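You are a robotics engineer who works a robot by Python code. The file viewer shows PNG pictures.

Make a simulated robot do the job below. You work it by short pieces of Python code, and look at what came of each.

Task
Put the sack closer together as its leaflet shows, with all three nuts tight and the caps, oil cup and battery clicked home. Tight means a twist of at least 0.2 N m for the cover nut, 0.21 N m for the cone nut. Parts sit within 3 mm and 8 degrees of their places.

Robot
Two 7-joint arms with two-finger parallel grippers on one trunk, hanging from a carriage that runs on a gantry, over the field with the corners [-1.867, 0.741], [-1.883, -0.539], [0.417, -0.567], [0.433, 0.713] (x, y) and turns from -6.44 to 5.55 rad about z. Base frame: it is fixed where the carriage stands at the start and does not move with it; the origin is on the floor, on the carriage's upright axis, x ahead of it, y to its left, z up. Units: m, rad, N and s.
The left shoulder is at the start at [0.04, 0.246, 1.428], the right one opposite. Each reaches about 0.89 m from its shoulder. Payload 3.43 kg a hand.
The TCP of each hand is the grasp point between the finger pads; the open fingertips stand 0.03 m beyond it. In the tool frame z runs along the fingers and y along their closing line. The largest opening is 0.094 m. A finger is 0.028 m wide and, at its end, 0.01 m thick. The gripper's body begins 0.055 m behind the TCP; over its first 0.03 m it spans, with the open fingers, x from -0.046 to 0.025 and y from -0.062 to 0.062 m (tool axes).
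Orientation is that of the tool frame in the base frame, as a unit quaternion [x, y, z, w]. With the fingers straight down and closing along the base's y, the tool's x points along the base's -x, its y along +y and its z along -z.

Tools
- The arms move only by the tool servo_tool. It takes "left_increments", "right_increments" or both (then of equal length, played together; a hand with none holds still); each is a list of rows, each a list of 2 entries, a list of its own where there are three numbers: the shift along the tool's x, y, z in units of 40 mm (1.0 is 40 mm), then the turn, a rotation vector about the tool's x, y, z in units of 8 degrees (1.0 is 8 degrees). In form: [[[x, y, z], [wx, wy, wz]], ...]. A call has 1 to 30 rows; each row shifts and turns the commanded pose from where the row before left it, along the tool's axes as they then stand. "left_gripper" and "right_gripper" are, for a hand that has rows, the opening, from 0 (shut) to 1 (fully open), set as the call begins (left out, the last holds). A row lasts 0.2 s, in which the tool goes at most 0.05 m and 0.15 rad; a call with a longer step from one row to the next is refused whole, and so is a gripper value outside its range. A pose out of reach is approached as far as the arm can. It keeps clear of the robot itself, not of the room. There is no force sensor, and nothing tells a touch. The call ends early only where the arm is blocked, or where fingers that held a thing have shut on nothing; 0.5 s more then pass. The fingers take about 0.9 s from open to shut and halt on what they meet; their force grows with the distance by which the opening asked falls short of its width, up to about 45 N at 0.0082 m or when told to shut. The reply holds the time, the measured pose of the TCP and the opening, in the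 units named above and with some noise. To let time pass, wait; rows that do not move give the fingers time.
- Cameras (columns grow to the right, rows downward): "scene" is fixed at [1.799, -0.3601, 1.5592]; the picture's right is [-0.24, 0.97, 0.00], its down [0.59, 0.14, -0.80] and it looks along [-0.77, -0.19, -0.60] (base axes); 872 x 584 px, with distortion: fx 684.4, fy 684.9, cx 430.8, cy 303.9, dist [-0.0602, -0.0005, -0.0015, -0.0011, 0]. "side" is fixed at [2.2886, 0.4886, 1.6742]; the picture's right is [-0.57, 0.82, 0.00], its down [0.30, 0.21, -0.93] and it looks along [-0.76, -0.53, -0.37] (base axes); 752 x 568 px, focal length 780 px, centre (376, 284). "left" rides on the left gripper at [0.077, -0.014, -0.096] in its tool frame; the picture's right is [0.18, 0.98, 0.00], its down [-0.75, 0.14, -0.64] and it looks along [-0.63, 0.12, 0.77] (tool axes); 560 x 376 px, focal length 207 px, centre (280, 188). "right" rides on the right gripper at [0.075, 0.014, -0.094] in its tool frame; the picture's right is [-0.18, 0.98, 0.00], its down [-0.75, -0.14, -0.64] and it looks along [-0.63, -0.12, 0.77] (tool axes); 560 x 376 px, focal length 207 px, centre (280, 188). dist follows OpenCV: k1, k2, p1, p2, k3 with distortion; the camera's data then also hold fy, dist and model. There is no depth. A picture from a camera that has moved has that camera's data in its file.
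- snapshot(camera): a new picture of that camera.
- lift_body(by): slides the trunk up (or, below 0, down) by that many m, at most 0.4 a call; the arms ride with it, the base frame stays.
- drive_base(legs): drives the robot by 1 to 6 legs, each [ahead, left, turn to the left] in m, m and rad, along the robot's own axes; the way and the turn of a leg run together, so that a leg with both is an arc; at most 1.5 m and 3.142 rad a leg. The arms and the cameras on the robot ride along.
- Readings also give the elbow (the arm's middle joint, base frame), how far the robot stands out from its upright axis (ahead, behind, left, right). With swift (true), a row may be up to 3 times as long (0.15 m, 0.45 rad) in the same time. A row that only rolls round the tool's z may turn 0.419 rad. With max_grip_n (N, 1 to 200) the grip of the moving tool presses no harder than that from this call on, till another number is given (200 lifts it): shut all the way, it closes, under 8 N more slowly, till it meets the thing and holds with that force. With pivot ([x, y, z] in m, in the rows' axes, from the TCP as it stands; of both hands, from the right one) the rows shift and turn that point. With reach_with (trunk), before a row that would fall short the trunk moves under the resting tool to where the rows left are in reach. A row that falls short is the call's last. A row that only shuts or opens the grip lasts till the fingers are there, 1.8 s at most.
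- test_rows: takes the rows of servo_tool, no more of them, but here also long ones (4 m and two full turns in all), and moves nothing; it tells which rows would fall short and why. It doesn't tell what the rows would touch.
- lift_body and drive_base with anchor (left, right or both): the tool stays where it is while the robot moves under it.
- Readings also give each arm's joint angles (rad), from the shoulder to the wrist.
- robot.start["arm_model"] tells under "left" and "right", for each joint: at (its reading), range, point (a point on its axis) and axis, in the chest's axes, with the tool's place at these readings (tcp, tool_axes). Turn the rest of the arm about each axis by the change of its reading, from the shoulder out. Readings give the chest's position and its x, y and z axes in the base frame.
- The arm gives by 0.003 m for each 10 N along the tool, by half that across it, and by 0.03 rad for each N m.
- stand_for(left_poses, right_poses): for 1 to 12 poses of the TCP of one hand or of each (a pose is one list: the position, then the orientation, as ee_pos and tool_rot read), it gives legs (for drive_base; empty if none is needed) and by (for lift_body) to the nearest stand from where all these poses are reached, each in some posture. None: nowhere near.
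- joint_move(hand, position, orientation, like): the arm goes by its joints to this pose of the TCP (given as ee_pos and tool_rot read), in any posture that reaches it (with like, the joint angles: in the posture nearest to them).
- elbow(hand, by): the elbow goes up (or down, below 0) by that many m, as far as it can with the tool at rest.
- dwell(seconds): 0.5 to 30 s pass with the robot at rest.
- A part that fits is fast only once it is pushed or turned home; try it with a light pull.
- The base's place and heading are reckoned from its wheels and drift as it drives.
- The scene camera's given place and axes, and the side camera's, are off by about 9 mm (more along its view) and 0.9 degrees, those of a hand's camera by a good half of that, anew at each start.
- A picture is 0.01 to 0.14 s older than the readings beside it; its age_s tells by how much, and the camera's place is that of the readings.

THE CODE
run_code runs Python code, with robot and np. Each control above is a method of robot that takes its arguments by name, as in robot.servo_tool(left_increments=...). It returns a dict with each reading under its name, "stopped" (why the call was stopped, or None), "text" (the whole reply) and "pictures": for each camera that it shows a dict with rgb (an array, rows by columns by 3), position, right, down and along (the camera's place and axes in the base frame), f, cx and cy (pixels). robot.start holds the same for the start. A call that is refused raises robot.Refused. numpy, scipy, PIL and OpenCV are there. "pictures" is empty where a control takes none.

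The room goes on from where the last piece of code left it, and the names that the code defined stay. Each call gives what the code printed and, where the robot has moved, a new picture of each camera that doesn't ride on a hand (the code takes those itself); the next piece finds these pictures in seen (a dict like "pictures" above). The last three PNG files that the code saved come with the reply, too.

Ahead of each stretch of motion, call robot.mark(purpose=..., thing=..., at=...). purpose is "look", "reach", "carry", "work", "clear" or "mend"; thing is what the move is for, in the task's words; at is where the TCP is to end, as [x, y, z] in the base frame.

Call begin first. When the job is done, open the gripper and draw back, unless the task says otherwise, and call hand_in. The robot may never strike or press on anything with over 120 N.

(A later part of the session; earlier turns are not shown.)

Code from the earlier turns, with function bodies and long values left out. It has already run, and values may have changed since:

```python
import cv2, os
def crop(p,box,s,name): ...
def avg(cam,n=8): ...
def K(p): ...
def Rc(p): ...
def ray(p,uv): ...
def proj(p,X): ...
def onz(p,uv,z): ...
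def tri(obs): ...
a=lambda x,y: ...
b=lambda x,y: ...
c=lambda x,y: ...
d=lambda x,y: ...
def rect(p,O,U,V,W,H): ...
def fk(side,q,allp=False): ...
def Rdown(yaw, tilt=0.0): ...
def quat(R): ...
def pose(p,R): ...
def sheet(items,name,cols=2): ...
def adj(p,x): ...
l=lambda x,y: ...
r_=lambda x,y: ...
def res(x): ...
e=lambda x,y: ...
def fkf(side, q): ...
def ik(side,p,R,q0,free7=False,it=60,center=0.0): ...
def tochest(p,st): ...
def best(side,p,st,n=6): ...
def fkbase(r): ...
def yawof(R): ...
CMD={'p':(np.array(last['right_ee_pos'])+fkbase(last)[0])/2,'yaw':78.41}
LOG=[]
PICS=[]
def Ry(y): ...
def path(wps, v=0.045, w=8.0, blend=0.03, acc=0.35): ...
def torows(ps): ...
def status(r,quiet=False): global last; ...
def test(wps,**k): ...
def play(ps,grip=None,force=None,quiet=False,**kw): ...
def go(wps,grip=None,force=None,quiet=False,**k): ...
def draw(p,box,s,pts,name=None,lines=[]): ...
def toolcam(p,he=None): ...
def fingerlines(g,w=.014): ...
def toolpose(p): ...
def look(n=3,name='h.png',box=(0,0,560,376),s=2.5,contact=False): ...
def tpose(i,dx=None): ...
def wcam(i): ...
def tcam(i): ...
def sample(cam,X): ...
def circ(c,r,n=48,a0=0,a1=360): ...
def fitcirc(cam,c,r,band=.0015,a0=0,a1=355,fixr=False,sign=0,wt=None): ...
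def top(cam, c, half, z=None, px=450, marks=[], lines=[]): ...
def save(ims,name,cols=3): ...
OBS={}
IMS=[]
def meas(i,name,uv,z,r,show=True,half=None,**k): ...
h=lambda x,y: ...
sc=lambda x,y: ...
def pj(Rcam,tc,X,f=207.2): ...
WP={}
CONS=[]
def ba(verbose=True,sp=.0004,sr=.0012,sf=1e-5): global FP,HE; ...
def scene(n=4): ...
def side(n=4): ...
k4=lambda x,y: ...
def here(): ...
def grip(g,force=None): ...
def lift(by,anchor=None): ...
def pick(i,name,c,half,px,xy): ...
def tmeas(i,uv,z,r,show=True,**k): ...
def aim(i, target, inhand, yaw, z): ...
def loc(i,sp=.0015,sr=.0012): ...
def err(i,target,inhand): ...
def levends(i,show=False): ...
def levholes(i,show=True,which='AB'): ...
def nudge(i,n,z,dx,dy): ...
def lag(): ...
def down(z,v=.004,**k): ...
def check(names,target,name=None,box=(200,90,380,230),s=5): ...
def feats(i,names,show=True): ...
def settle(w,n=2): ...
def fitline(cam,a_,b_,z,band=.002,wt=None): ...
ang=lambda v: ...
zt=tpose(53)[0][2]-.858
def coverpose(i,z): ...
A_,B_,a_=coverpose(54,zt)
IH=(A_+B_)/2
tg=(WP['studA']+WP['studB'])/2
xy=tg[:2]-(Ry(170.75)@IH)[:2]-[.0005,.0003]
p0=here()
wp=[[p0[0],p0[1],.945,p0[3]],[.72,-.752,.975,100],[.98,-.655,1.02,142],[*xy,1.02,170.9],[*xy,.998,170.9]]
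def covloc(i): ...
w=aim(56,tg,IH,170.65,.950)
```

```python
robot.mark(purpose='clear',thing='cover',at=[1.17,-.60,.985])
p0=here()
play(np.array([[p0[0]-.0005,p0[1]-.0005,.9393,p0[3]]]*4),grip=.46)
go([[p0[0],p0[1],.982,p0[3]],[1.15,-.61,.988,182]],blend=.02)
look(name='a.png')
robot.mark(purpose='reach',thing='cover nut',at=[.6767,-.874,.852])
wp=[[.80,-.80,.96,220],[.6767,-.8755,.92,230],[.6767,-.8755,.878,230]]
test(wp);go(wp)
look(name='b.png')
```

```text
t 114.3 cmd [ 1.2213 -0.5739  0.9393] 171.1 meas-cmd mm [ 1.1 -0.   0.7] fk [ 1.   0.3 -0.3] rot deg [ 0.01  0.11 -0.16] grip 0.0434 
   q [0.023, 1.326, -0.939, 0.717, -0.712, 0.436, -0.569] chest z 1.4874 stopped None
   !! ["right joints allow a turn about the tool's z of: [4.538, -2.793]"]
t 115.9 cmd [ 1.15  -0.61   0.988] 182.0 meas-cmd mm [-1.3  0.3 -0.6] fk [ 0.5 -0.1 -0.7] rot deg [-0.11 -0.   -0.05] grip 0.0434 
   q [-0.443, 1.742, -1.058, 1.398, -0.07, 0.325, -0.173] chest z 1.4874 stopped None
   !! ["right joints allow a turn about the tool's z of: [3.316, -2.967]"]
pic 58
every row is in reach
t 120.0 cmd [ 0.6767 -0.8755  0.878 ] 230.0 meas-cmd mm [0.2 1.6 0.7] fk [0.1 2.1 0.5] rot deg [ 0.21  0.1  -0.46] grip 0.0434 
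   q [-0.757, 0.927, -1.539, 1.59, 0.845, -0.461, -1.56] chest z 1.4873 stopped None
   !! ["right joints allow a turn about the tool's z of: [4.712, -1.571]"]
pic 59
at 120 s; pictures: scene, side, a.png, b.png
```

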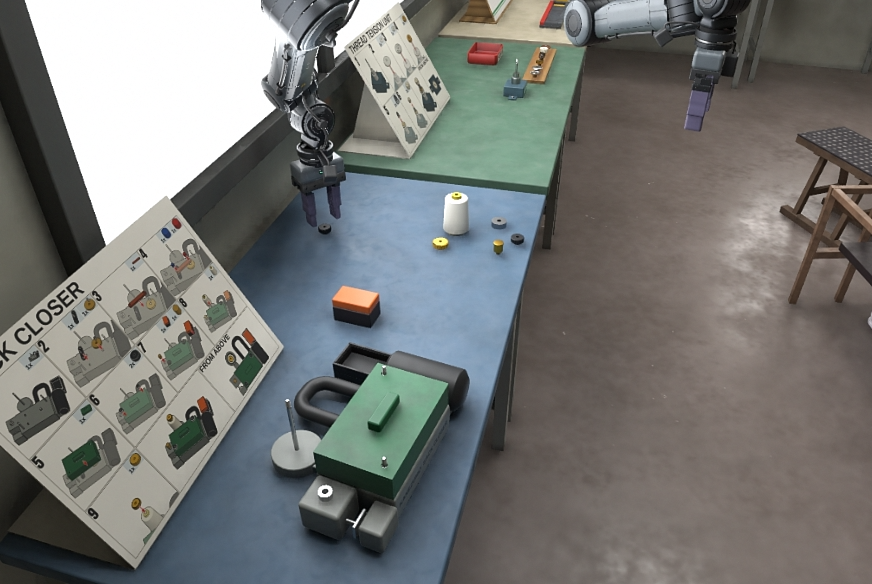

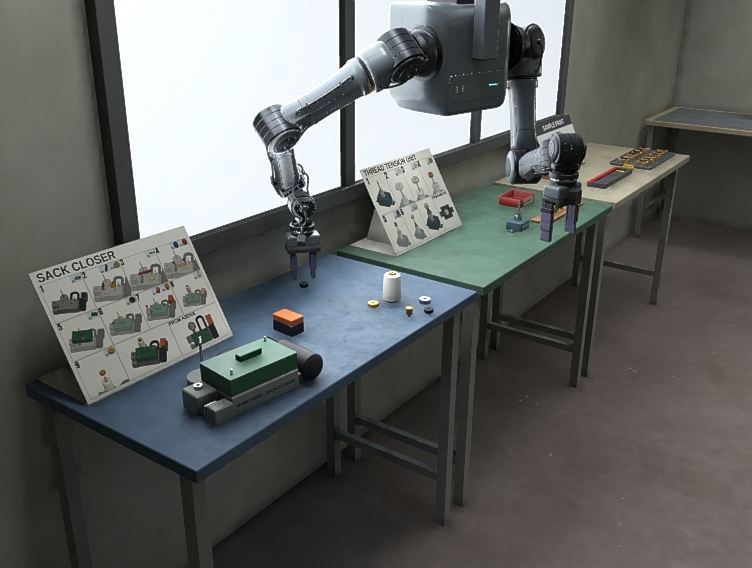

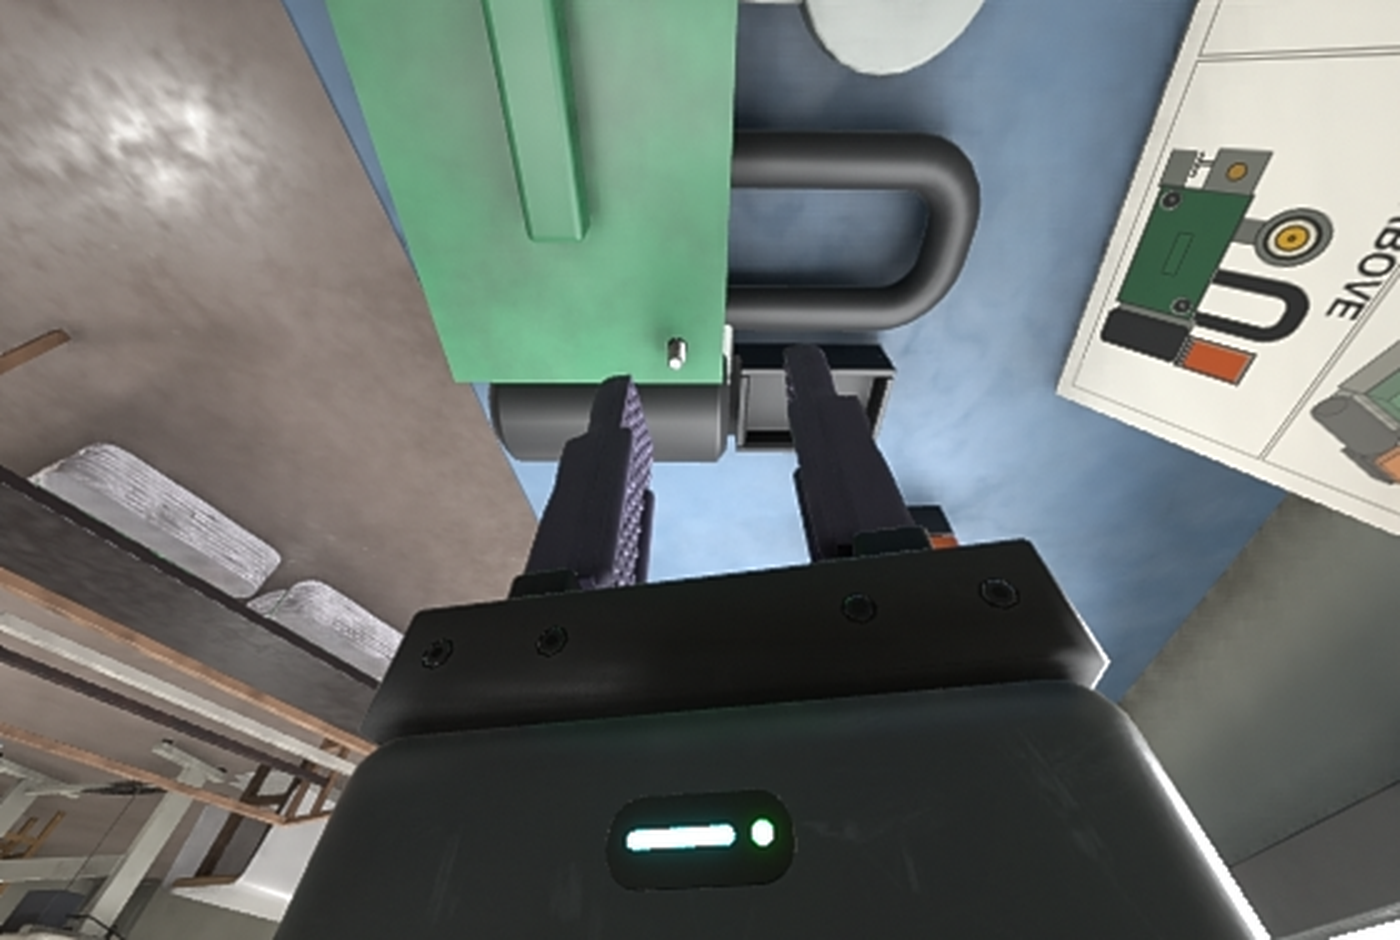

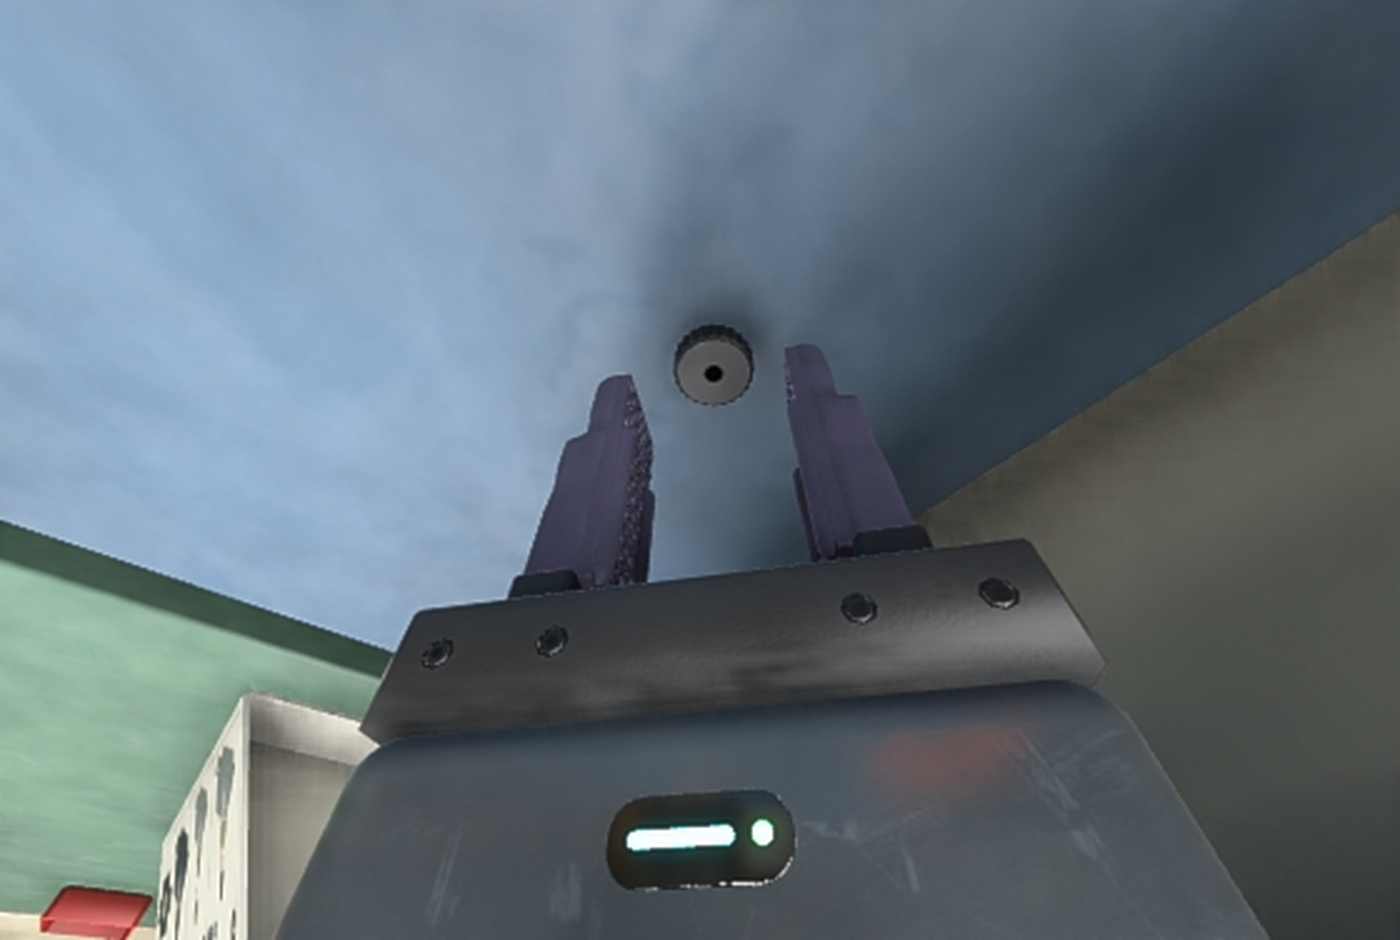

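```python
meas(59,'nutL',h(714,373),.832,.003,sign=1,show=False)
CONS.append(lambda D_:(D_['nutL'][2]-D_['nutR'][2])/.0001)
ba(['nutL','nutR'],sp=.0006)
def picknut(i,name,ztop,zg,r=.0031,force=45,**k):
    global IH,zt
    w=aim(i,onz(wcam(i),OBS[(i,name)],ztop),np.array([0,-.0002,zg-ztop]),CMD['yaw'],zg); w[3]=CMD['yaw']
    go([w],v=.018)
    j=look(name=None)['id']; zt=tpose(j)[0][2]-ztop
    A=tmeas(j,[0,0,0],zt,r,band=.002,show=False,**k)
    assert np.linalg.norm(A[:2])<.0025
    d_=Ry(CMD['yaw'])@[A[0],A[1]+.0002,0]; w=here(); w[0]+=d_[0];w[1]+=d_[1]
    play(np.array([w]*5),grip=0,force=force)
    j=look(name='a.png',box=(200,90,380,230),s=5)['id']; zt=(zt+tpose(j)[0][2]-ztop)/2
    IH=tmeas(j,[0,0,0],zt,r,band=.002,show=False,**k)
picknut(59,'nutL',WP['nutL'][2],.8517,sign=1)
```

```text
59 nutL [ 0.6768 -0.8745  0.832 ] r 3.02 e 0.05
cost 73.1 dof 288 HE [ -4.95  -1.74 -13.78  -6.07   1.27   0.32] sd [0.14 0.33 0.51 1.13 0.76 0.64] finger [13.87  0.55 29.95] f 0.0 0.0
  nutL [ 0.6767 -0.8743  0.8323] [0.61 0.72 0.78] [(2, 0.1), (3, 0.07), (29, 0.18), (59, 0.04)]
  nutR [ 0.6242 -0.4825  0.8323] [0.89 0.43 0.79] [(1, 0.16), (4, 0.07), (5, 0.04), (8, 0.06), (15, 0.07)]
t 121.0 cmd [ 0.677  -0.8757  0.8517] 230.0 meas-cmd mm [-0.   1.2  0.7] fk [ 0.   2.6 -0.3] rot deg [ 0.21  0.1  -0.31] grip 0.0434 
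   q [-0.73, 0.878, -1.518, 1.496, 0.784, -0.44, -1.515] chest z 1.4874 stopped None
   !! ["right joints allow a turn about the tool's z of: [4.712, -1.92]"]
pic 60
60 in hand [-0.05 -0.37 19.5 ] r 3.11 e 0.05
t 122.6 cmd [ 0.6769 -0.8756  0.8517] 230.0 meas-cmd mm [0.4 0.6 0.7] fk [0.3 0.4 0.2] rot deg [0.1  0.05 0.16] grip 0.0254 
   q [-0.73, 0.878, -1.522, 1.494, 0.784, -0.44, -1.522] chest z 1.4873 stopped None
   !! ["right joints allow a turn about the tool's z of: [4.712, -1.92]"]
pic 61
61 in hand [-0.32 -0.1  19.57] r 3.09 e 0.04
at 123 s; pictures: scene, side, a.png
```

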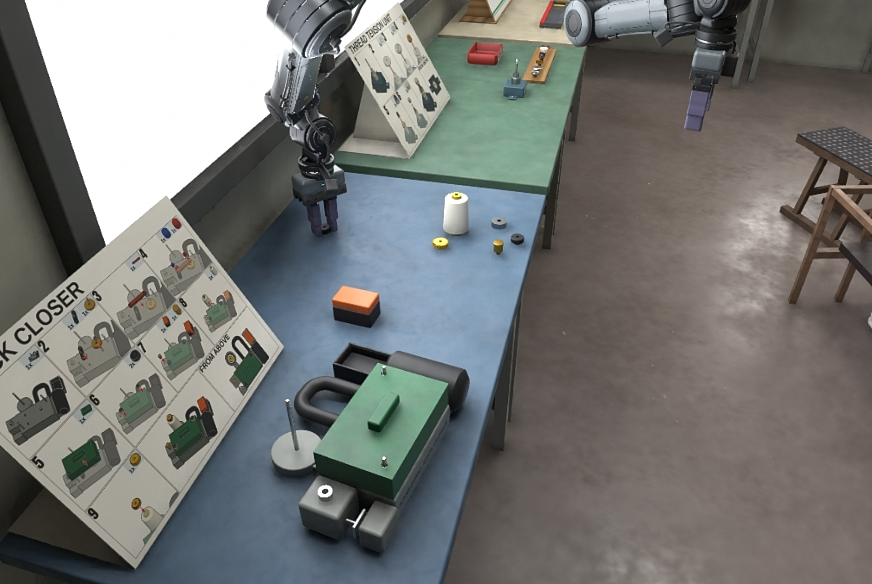

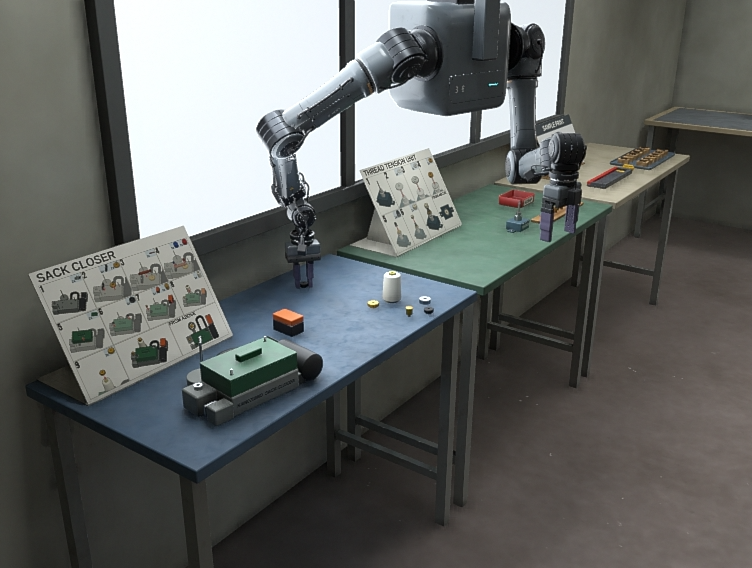

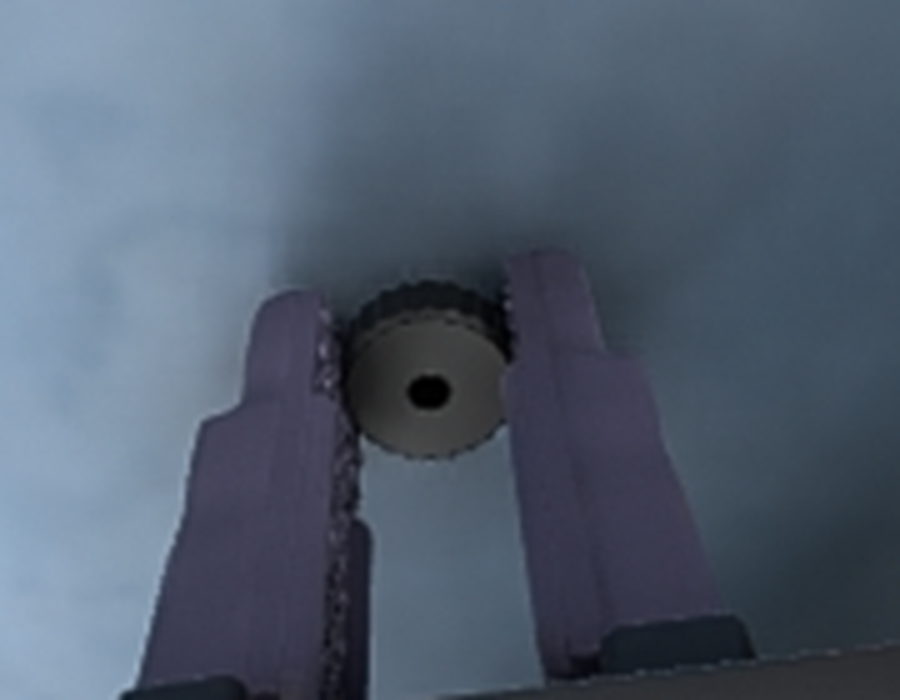

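```python
IH=np.array([IH[0],-.00015,zt+.0131]);tg=WP['studA'];Y0=325
xy=tg[:2]-(Ry(Y0)@IH)[:2]-[.0006,.0008]
robot.mark(purpose='carry',thing='cover nut',at=[float(xy[0]),float(xy[1]),.95])
p0=here()
wp=[[p0[0],p0[1],.905,p0[3]],[.82,-.78,.97,262],[1.05,-.635,.998,308],[*xy,.998,Y0],[*xy,.982,Y0]]
test(wp);go(wp,blend=.03)
look(name='a.png')
```

```text
every row is in reach
t 126.3 cmd [ 1.1432 -0.5967  0.982 ] 325.0 meas-cmd mm [-0.4  0.8  0. ] fk [1.4 0.7 0.2] rot deg [ 0.4  -0.25 -0.17] grip 0.0254 
   q [-0.506, 1.742, -0.974, 1.417, -0.082, 0.298, -2.658] chest z 1.4869 stopped None
   !! ["right joints allow a turn about the tool's z of: [5.76, -0.349]"]
pic 62
at 126 s; pictures: scene, side, a.png
```

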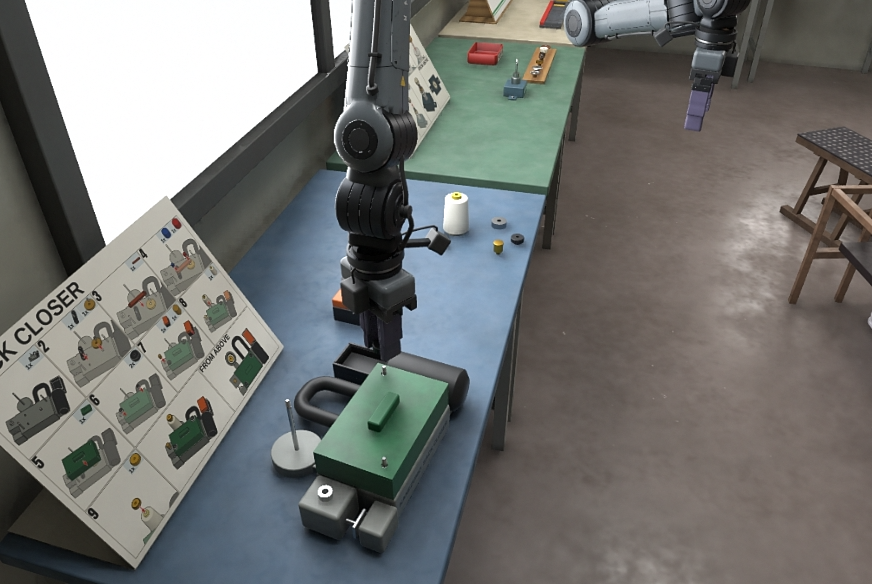

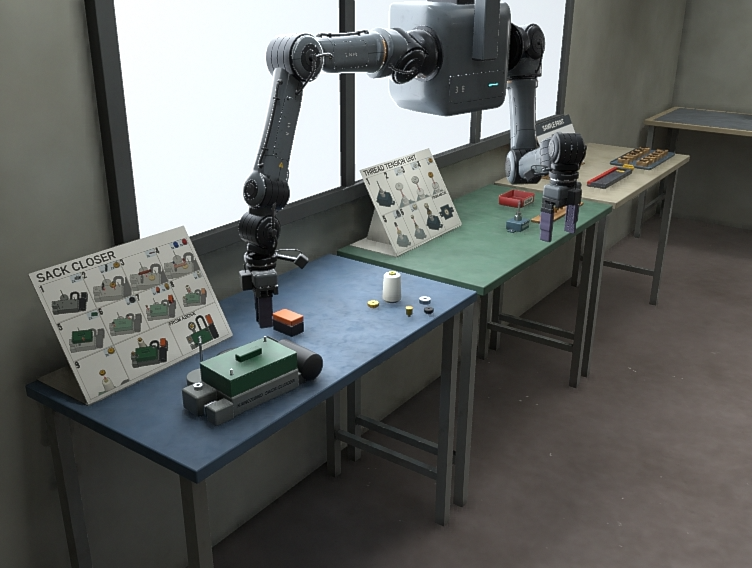

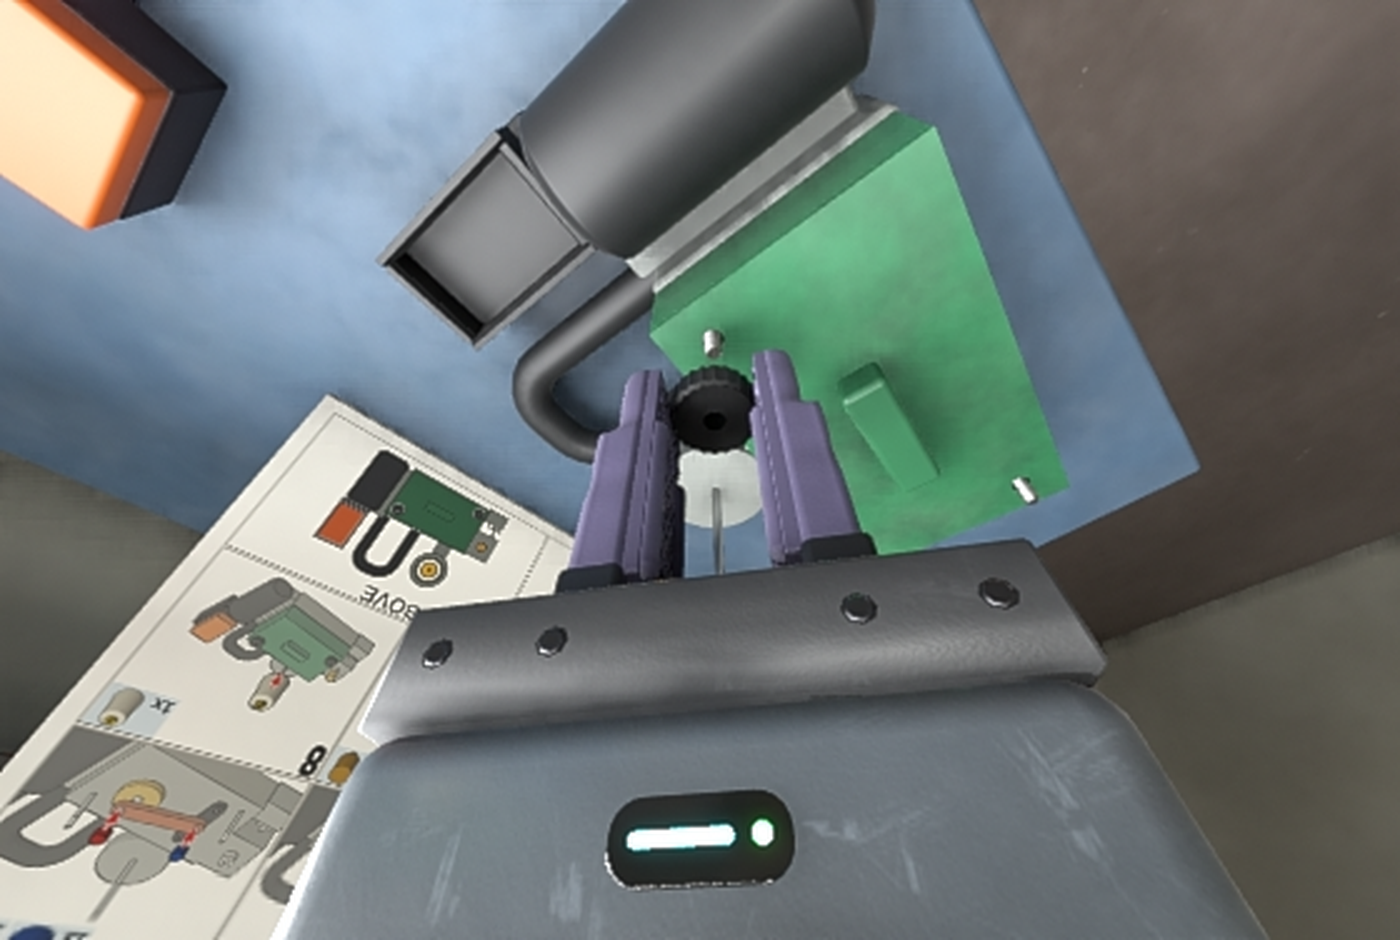

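```python
ZC=.9085
def isect(l1,l2):
    d1=(l1[1]-l1[0])[:2];d2=(l2[1]-l2[0])[:2]; t=np.linalg.solve(np.c_[d1,-d2],(l2[0]-l1[0])[:2]); return l1[0]+t[0]*(l1[1]-l1[0])
MA=np.radians(-9.2); MX=np.array([np.cos(MA),np.sin(MA),0]);MY=np.array([-np.sin(MA),np.cos(MA),0]);MC=np.array([1.2218,-.5716,ZC])
def corner(i,sx,sy,lx=(.003,.05),ly=(.003,.05),show=True):
    cam=wcam(i);c_=MC+sx*.0885*MX+sy*.0542*MY
    l1=fitline(cam,c_-sx*lx[0]*MX,c_-sx*lx[1]*MX,ZC,band=.0025);l2=fitline(cam,c_-sy*ly[0]*MY,c_-sy*ly[1]*MY,ZC,band=.0025)
    m1=(l1[0]+l1[1])/2;m2=(l2[0]+l2[1])/2;X=isect((m1,m1+MX),(m2,m2+MY))
    n='c%+d%+d'%(sx,sy);OBS[(i,n)]=proj(cam,X);print(i,n,X,round(l1[3],2),round(l2[3],2))
    if show: IMS.append(top(cam,X,.03,px=260,lines=[l1[:2],l2[:2]]))
    return X
feats(62,['studA','studB']);meas(62,'plate',WP['plate'],WP['plate'][2],.0355,band=.002,sign=-1,a0=270,a1=385,fixr=True)
corner(62,-1,-1,lx=(.002,.017));corner(62,-1,1);corner(62,1,1)
tmeas(62,IH,zt,.0031,sign=1)
IMS.append(top(wcam(62),WP['studA'],.008,px=260))
save(IMS,'a.png',4);IMS.clear()
```

```text
62 studA [ 1.1421 -0.5956  0.9208] r 1.82 e 0.18
62 studB [ 1.2954 -0.5485  0.9208] r 1.98 e 0.17
62 plate [ 1.2476 -0.6933  0.8377] r 35.50 e 0.22
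62 c-1-1 [ 1.1267 -0.6115  0.9085] 0.08 0.07
62 c-1+1 [ 1.144  -0.5047  0.9085] 0.01 0.01
62 c+1+1 [ 1.3179 -0.5329  0.9085] 0.09 0.24
62 in hand [-0.3  -0.13 19.57] r 3.21 e 0.06
at 126 s; pictures: a.png
```

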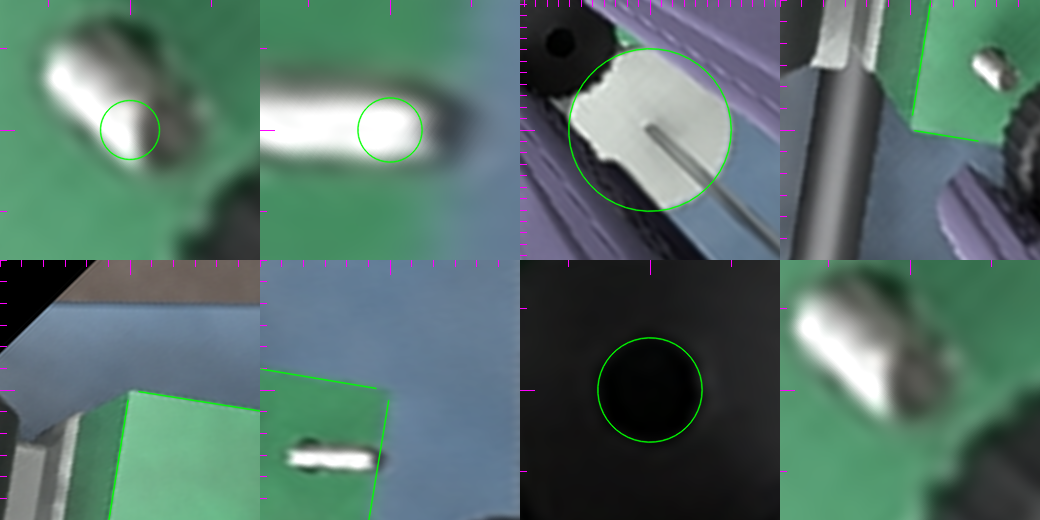

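```python
pick(62,'studA',WP['studA'],.008,260,(138,123));nudge(62,'studB',.9208,3.2,.1)
loc(62)
for n in ('c-1-1','c-1+1','c+1+1'): WP[n]=onz(wcam(62),OBS[(62,n)],ZC);print(n,WP[n])
err(62,tg,IH)
w=aim(62,tg,IH,Y0,.956);w[3]=Y0;print(np.array(w)-here())
go([w],v=.012);settle(w,1)
look(name='a.png',box=(140,20,440,240),s=4)
corner(63,-1,-1,lx=(.002,.007));corner(63,-1,1);loc(63);err(63,tg,IH)
save(IMS,'b.png',4);IMS.clear()
```

```text
loc 62 [-0.53 -0.22 -0.05  0.22  0.36  0.81] [('studA', 0.27), ('studB', 0.18), ('plate', 0.19)]
c-1-1 [ 1.1262 -0.6117  0.9085]
c-1+1 [ 1.1433 -0.5049  0.9085]
c+1+1 [ 1.3172 -0.533   0.9085]
in-hand point at [ 1.1433 -0.5966  0.9493] off target mm [-0.7 -0.4] yaw 324.82
[ 0.0007  0.0004 -0.026   0.    ]
t 127.5 cmd [ 1.1439 -0.5963  0.956 ] 325.0 meas-cmd mm [-0.1  0.4  1.8] fk [1.1 1.6 0.7] rot deg [ 0.4  -0.25 -0.28] grip 0.0254 
   q [-0.499, 1.648, -0.904, 1.339, -0.166, 0.293, -2.73] chest z 1.4869 stopped None
   !! ["right joints allow a turn about the tool's z of: [5.76, -0.175]"]
t 127.7 cmd [ 1.1439 -0.5963  0.956 ] 325.0 meas-cmd mm [-0.   0.6  2.1] fk [1.  1.2 0.7] rot deg [ 0.4  -0.25 -0.17] grip 0.0254 
   q [-0.499, 1.648, -0.904, 1.34, -0.168, 0.291, -2.73] chest z 1.4869 stopped None
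   !! ["right joints allow a turn about the tool's z of: [5.76, -0.175]"]
pic 63
63 c-1-1 [ 1.1265 -0.6113  0.9085] 0.12 0.09
63 c-1+1 [ 1.1436 -0.5051  0.9085] 0.04 0.02
loc 63 [-0.54 -0.03  0.6  -0.02  0.05  0.21] [('c-1-1', 0.18), ('c-1+1', 0.08)]
in-hand point at [ 1.144  -0.5959  0.9248] off target mm [-0.    0.32] yaw 324.8
at 128 s; pictures: scene, side, a.png, b.png
```

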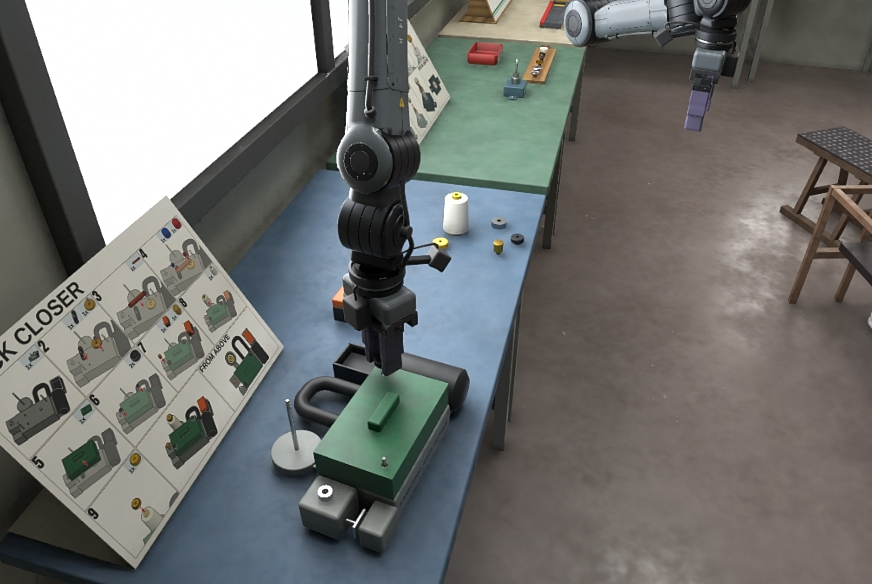

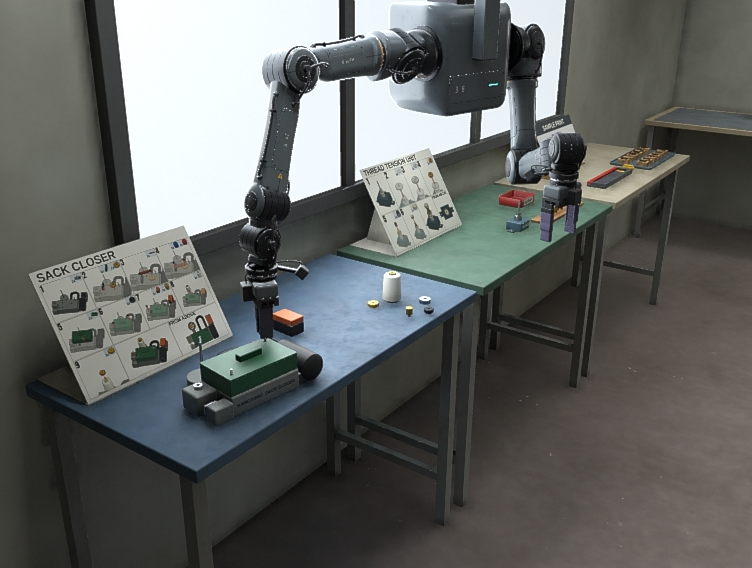

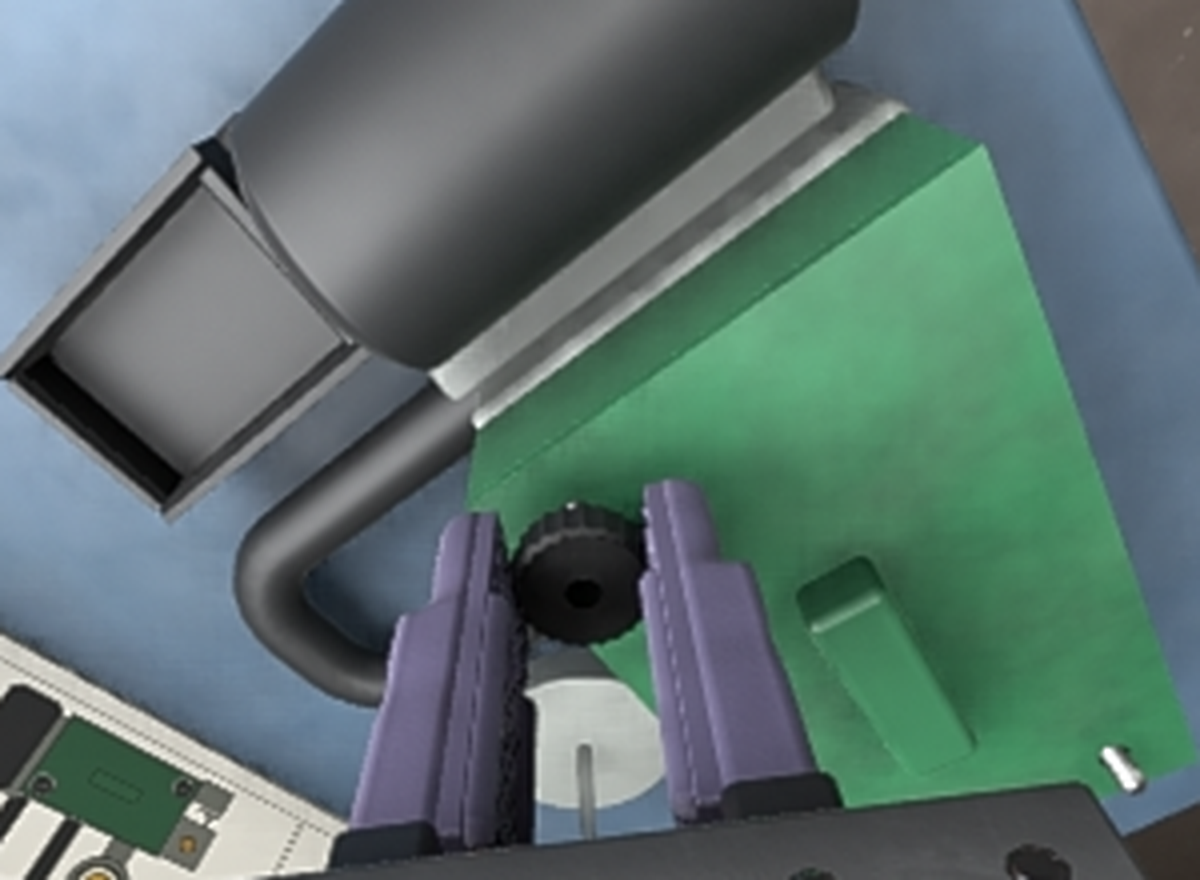

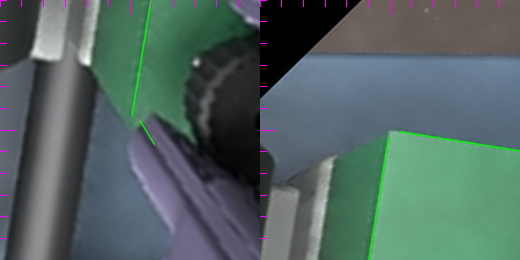

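```python
def zact(): g=LOG[-1]; return ((g['pm']+g['pf'])/2)[2]
CMDw=here();CMDw[1]-=.0002;CMDw[2]=.948
go([CMDw],v=.004);print('nut bottom',zact()-IH[2])
if lag()<.0025:
    down(.9435);print('nut bottom',zact()-IH[2])
i=look(name='a.png',box=(140,20,440,240),s=4,contact=True)['id']
corner(i,-1,1,show=False);loc(i);err(i,tg,IH);tmeas(i,IH,zt,.0031,sign=1,show=False)
save([draw(scene(),(355,345,415,395),10,[]),draw(side(),(235,310,295,360),10,[])],'b.png')
```

```text
t 128.8 cmd [ 1.1439 -0.5965  0.948 ] 325.0 meas-cmd mm [-0.8  0.2  0.9] fk [-0.1  1.7  1.8] rot deg [ 0.4  -0.25 -0.28] grip 0.0254 
   q [-0.492, 1.618, -0.887, 1.316, -0.192, 0.288, -2.754] chest z 1.4881 stopped None
   !! ["right joints allow a turn about the tool's z of: [5.76, -0.175]"]
nut bottom 0.9167053311415276
t 129.7 cmd [ 1.1439 -0.5965  0.9435] 325.0 meas-cmd mm [-1.   2.2  3.9] fk [0.2 0.1 3.9] rot deg [ 0.29 -0.21 -0.28] grip 0.0253 
   q [-0.489, 1.606, -0.88, 1.304, -0.208, 0.29, -2.766] chest z 1.4883 stopped None
   !! ["right joints allow a turn about the tool's z of: [5.76, -0.175]"]
nut bottom 0.9147476397604857
pic 64
64 c-1+1 [ 1.1436 -0.5041  0.9085] 0.0 0.01
loc 64 [-0.22 -0.84 -0.03 -0.03  0.01  0.01] [('c-1+1', 0.01)]
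in-hand point at [ 1.1436 -0.5964  0.9147] off target mm [-0.42 -0.18] yaw 324.73
64 in hand [-0.26  0.02 19.57] r 3.17 e 0.07
at 130 s; pictures: scene, side, a.png, b.png
```

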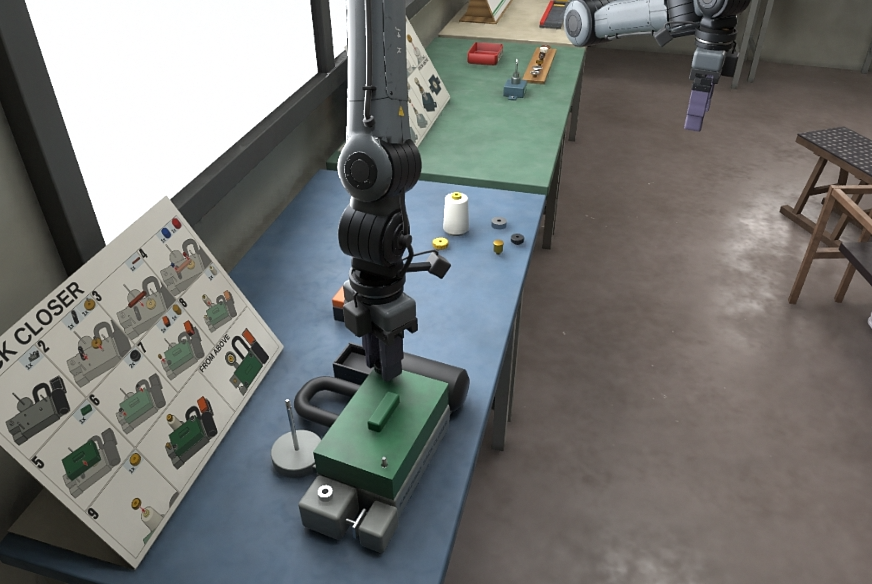

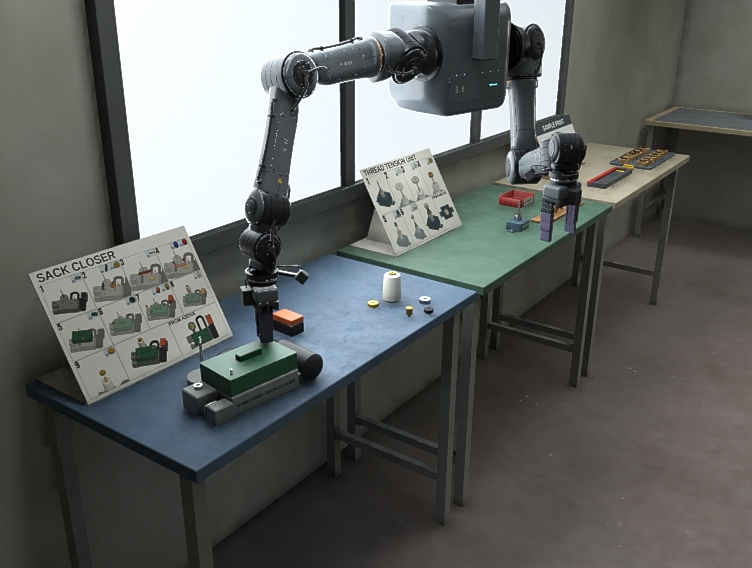

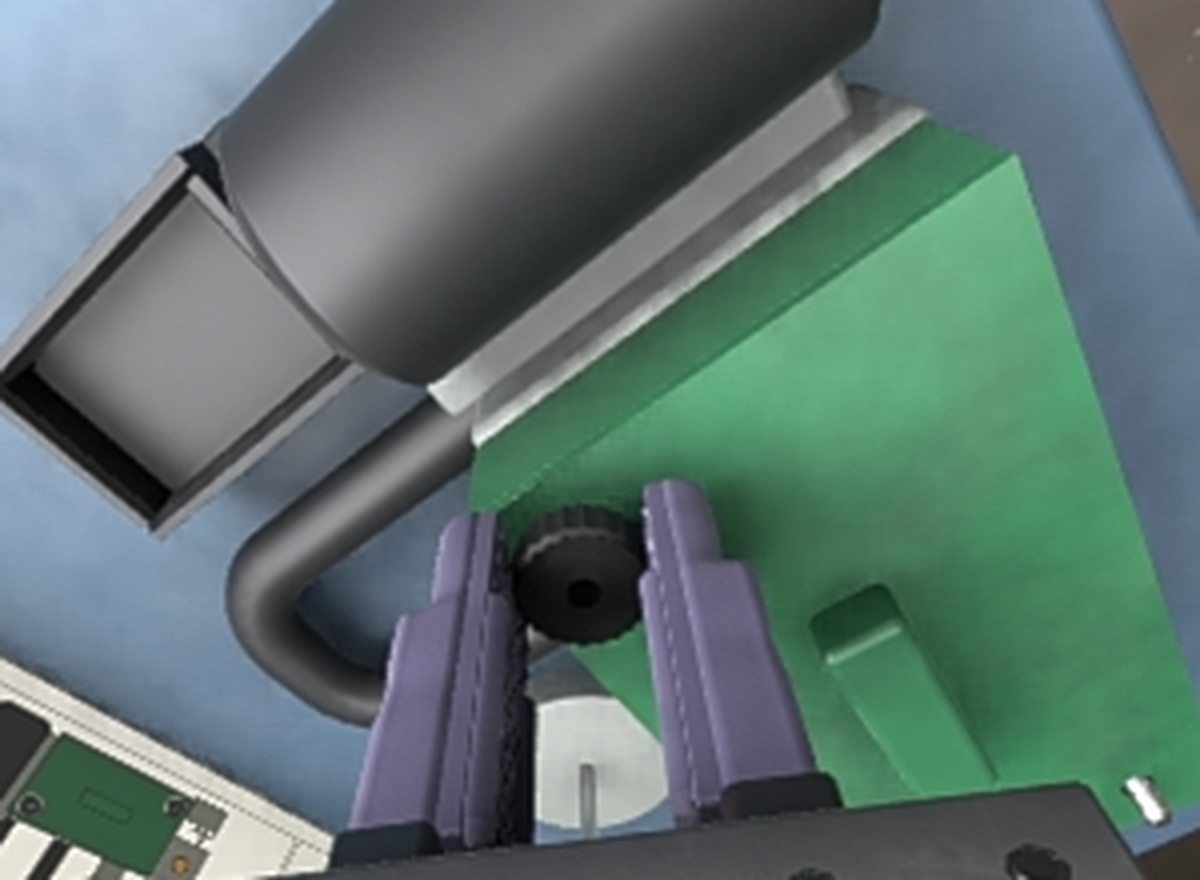

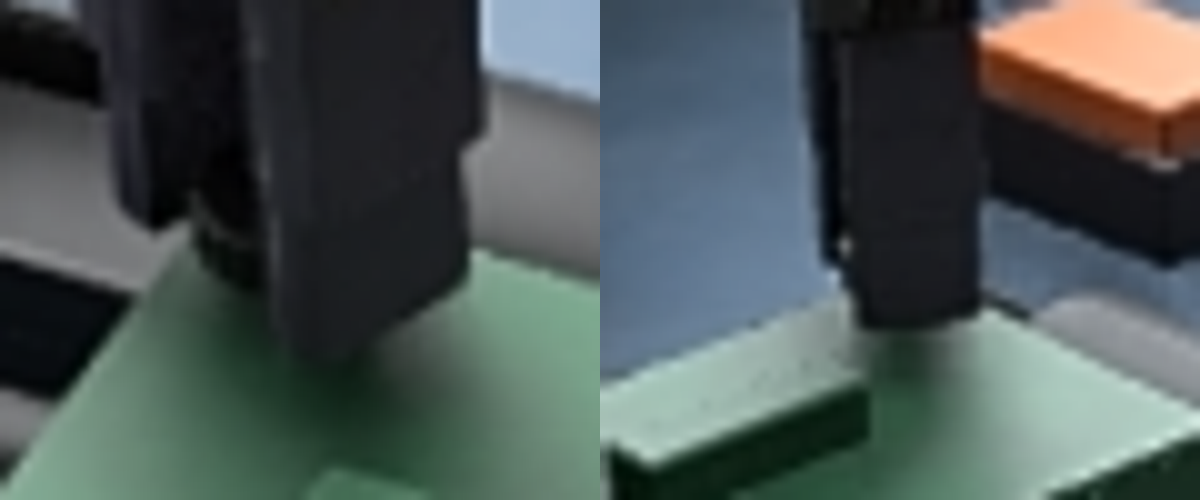

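```python
robot.mark(purpose='work',thing='cover nut',at=[1.144,-.596,.941])
def turn(deg,dz,w=8.0):
    p0=here(); c_=np.array(p0[:2])+(Ry(p0[3])@IH)[:2]
    ps=path([[p0[0],p0[1],p0[2]+dz,p0[3]-deg]],w=w,acc=.5)
    for q in ps: q[:2]=c_-(Ry(q[3])@IH)[:2]
    play(ps); print('   part bottom %.4f lag %.1f mm'%(zact()-IH[2],lag()*1e3))
Sref=scene()
def moved(boxes=[(270,425,315,480),(298,485,400,555),(440,365,475,415)]):
    Sn=scene(2);out=[]
    for b_ in boxes:
        A,B=[cv2.cvtColor(x['rgb'][b_[1]:b_[3],b_[0]:b_[2]],cv2.COLOR_RGB2GRAY).astype(np.float32) for x in (Sref,Sn)]
        try: out.append(np.round(cv2.findTransformECC(A,B,np.eye(2,3,dtype=np.float32),cv2.MOTION_TRANSLATION)[1][:,2],2))
        except Exception as e: out.append(None)
    print('   machine shift px',out); return out
ims=[]
turn(110,-.0012);moved();ims.append(draw(look(name=None,contact=True),(255,130,315,190),8,[]))
save([draw(PICS[64],(255,130,315,190),8,[])]+ims,'a.png')
```

```text
t 133.0 cmd [ 1.1445 -0.5968  0.9423] 215.0 meas-cmd mm [-1.4  2.7  4.7] fk [0.3 1.4 4.8] rot deg [-0.18  0.18 -0.09] grip 0.0253 
   q [-0.429, 1.6, -0.922, 1.297, -0.234, 0.293, -0.86] chest z 1.4882 stopped None
   !! ["right joints allow a turn about the tool's z of: [3.84, -2.094]"]
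   part bottom 0.9144 lag 4.8 mm
   machine shift px [array([0.  , 0.01], dtype=float32), array([ 0.01, -0.01], dtype=float32), array([-0.01,  0.01], dtype=float32)]
pic 65
at 133 s; pictures: scene, side, a.png
```

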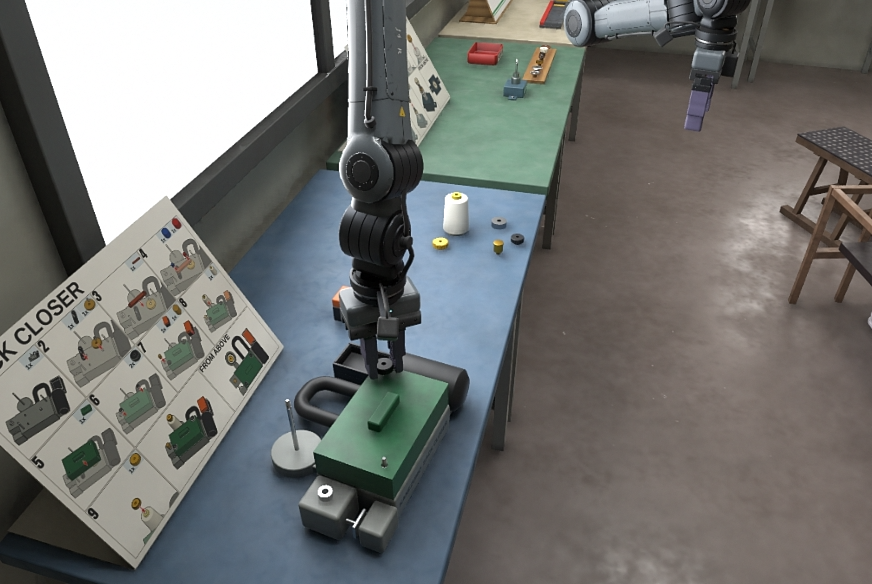

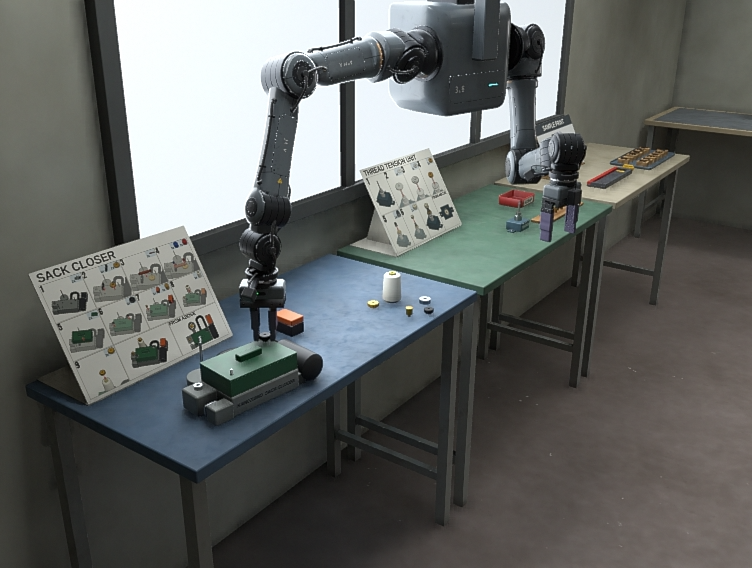

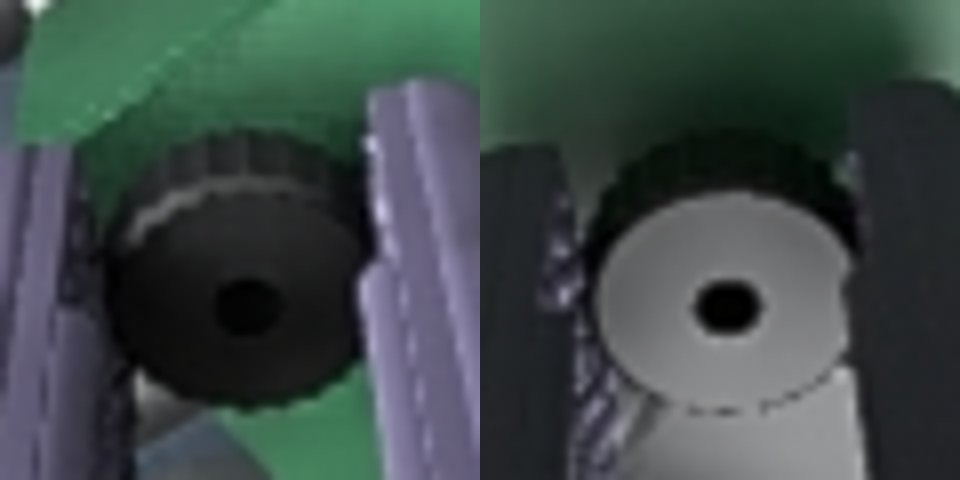

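```python
def ecc(P,Q,b_):
    A,B=[cv2.cvtColor(x['rgb'][b_[1]:b_[3],b_[0]:b_[2]],cv2.COLOR_RGB2GRAY).astype(np.float32) for x in (P,Q)]
    return cv2.findTransformECC(A,B,np.eye(2,3,dtype=np.float32),cv2.MOTION_TRANSLATION)[1][:,2]
Sb=scene();Db=side()
print(ecc(Sref,Sb,(338,200,395,250)))
feats(65,['plate','spin'],False);corner(65,-1,1);loc(65);err(65,tg,IH)
IMS.clear();crop(PICS[65],(0,0,560,376),2.3,'a.png')
save([draw(Sb,(355,345,415,395),10,[]),draw(Db,(235,310,295,360),10,[])],'b.png')
```

```text
[1.1498 0.7398]
65 plate [ 1.246  -0.6934  0.8377] r 35.80 e 0.10
65 spin [ 1.2459 -0.6932  0.933 ] r 1.52 e 0.12
65 c-1+1 [ 1.1425 -0.5035  0.9085] 0.08 0.07
loc 65 [ 0.74 -1.1  -0.78  0.68  0.31  2.7 ] [('plate', 0.55), ('spin', 0.06), ('c-1+1', 0.17)]
in-hand point at [ 1.1443 -0.596   0.9136] off target mm [0.3  0.22] yaw 214.97
at 133 s; pictures: a.png, b.png
```

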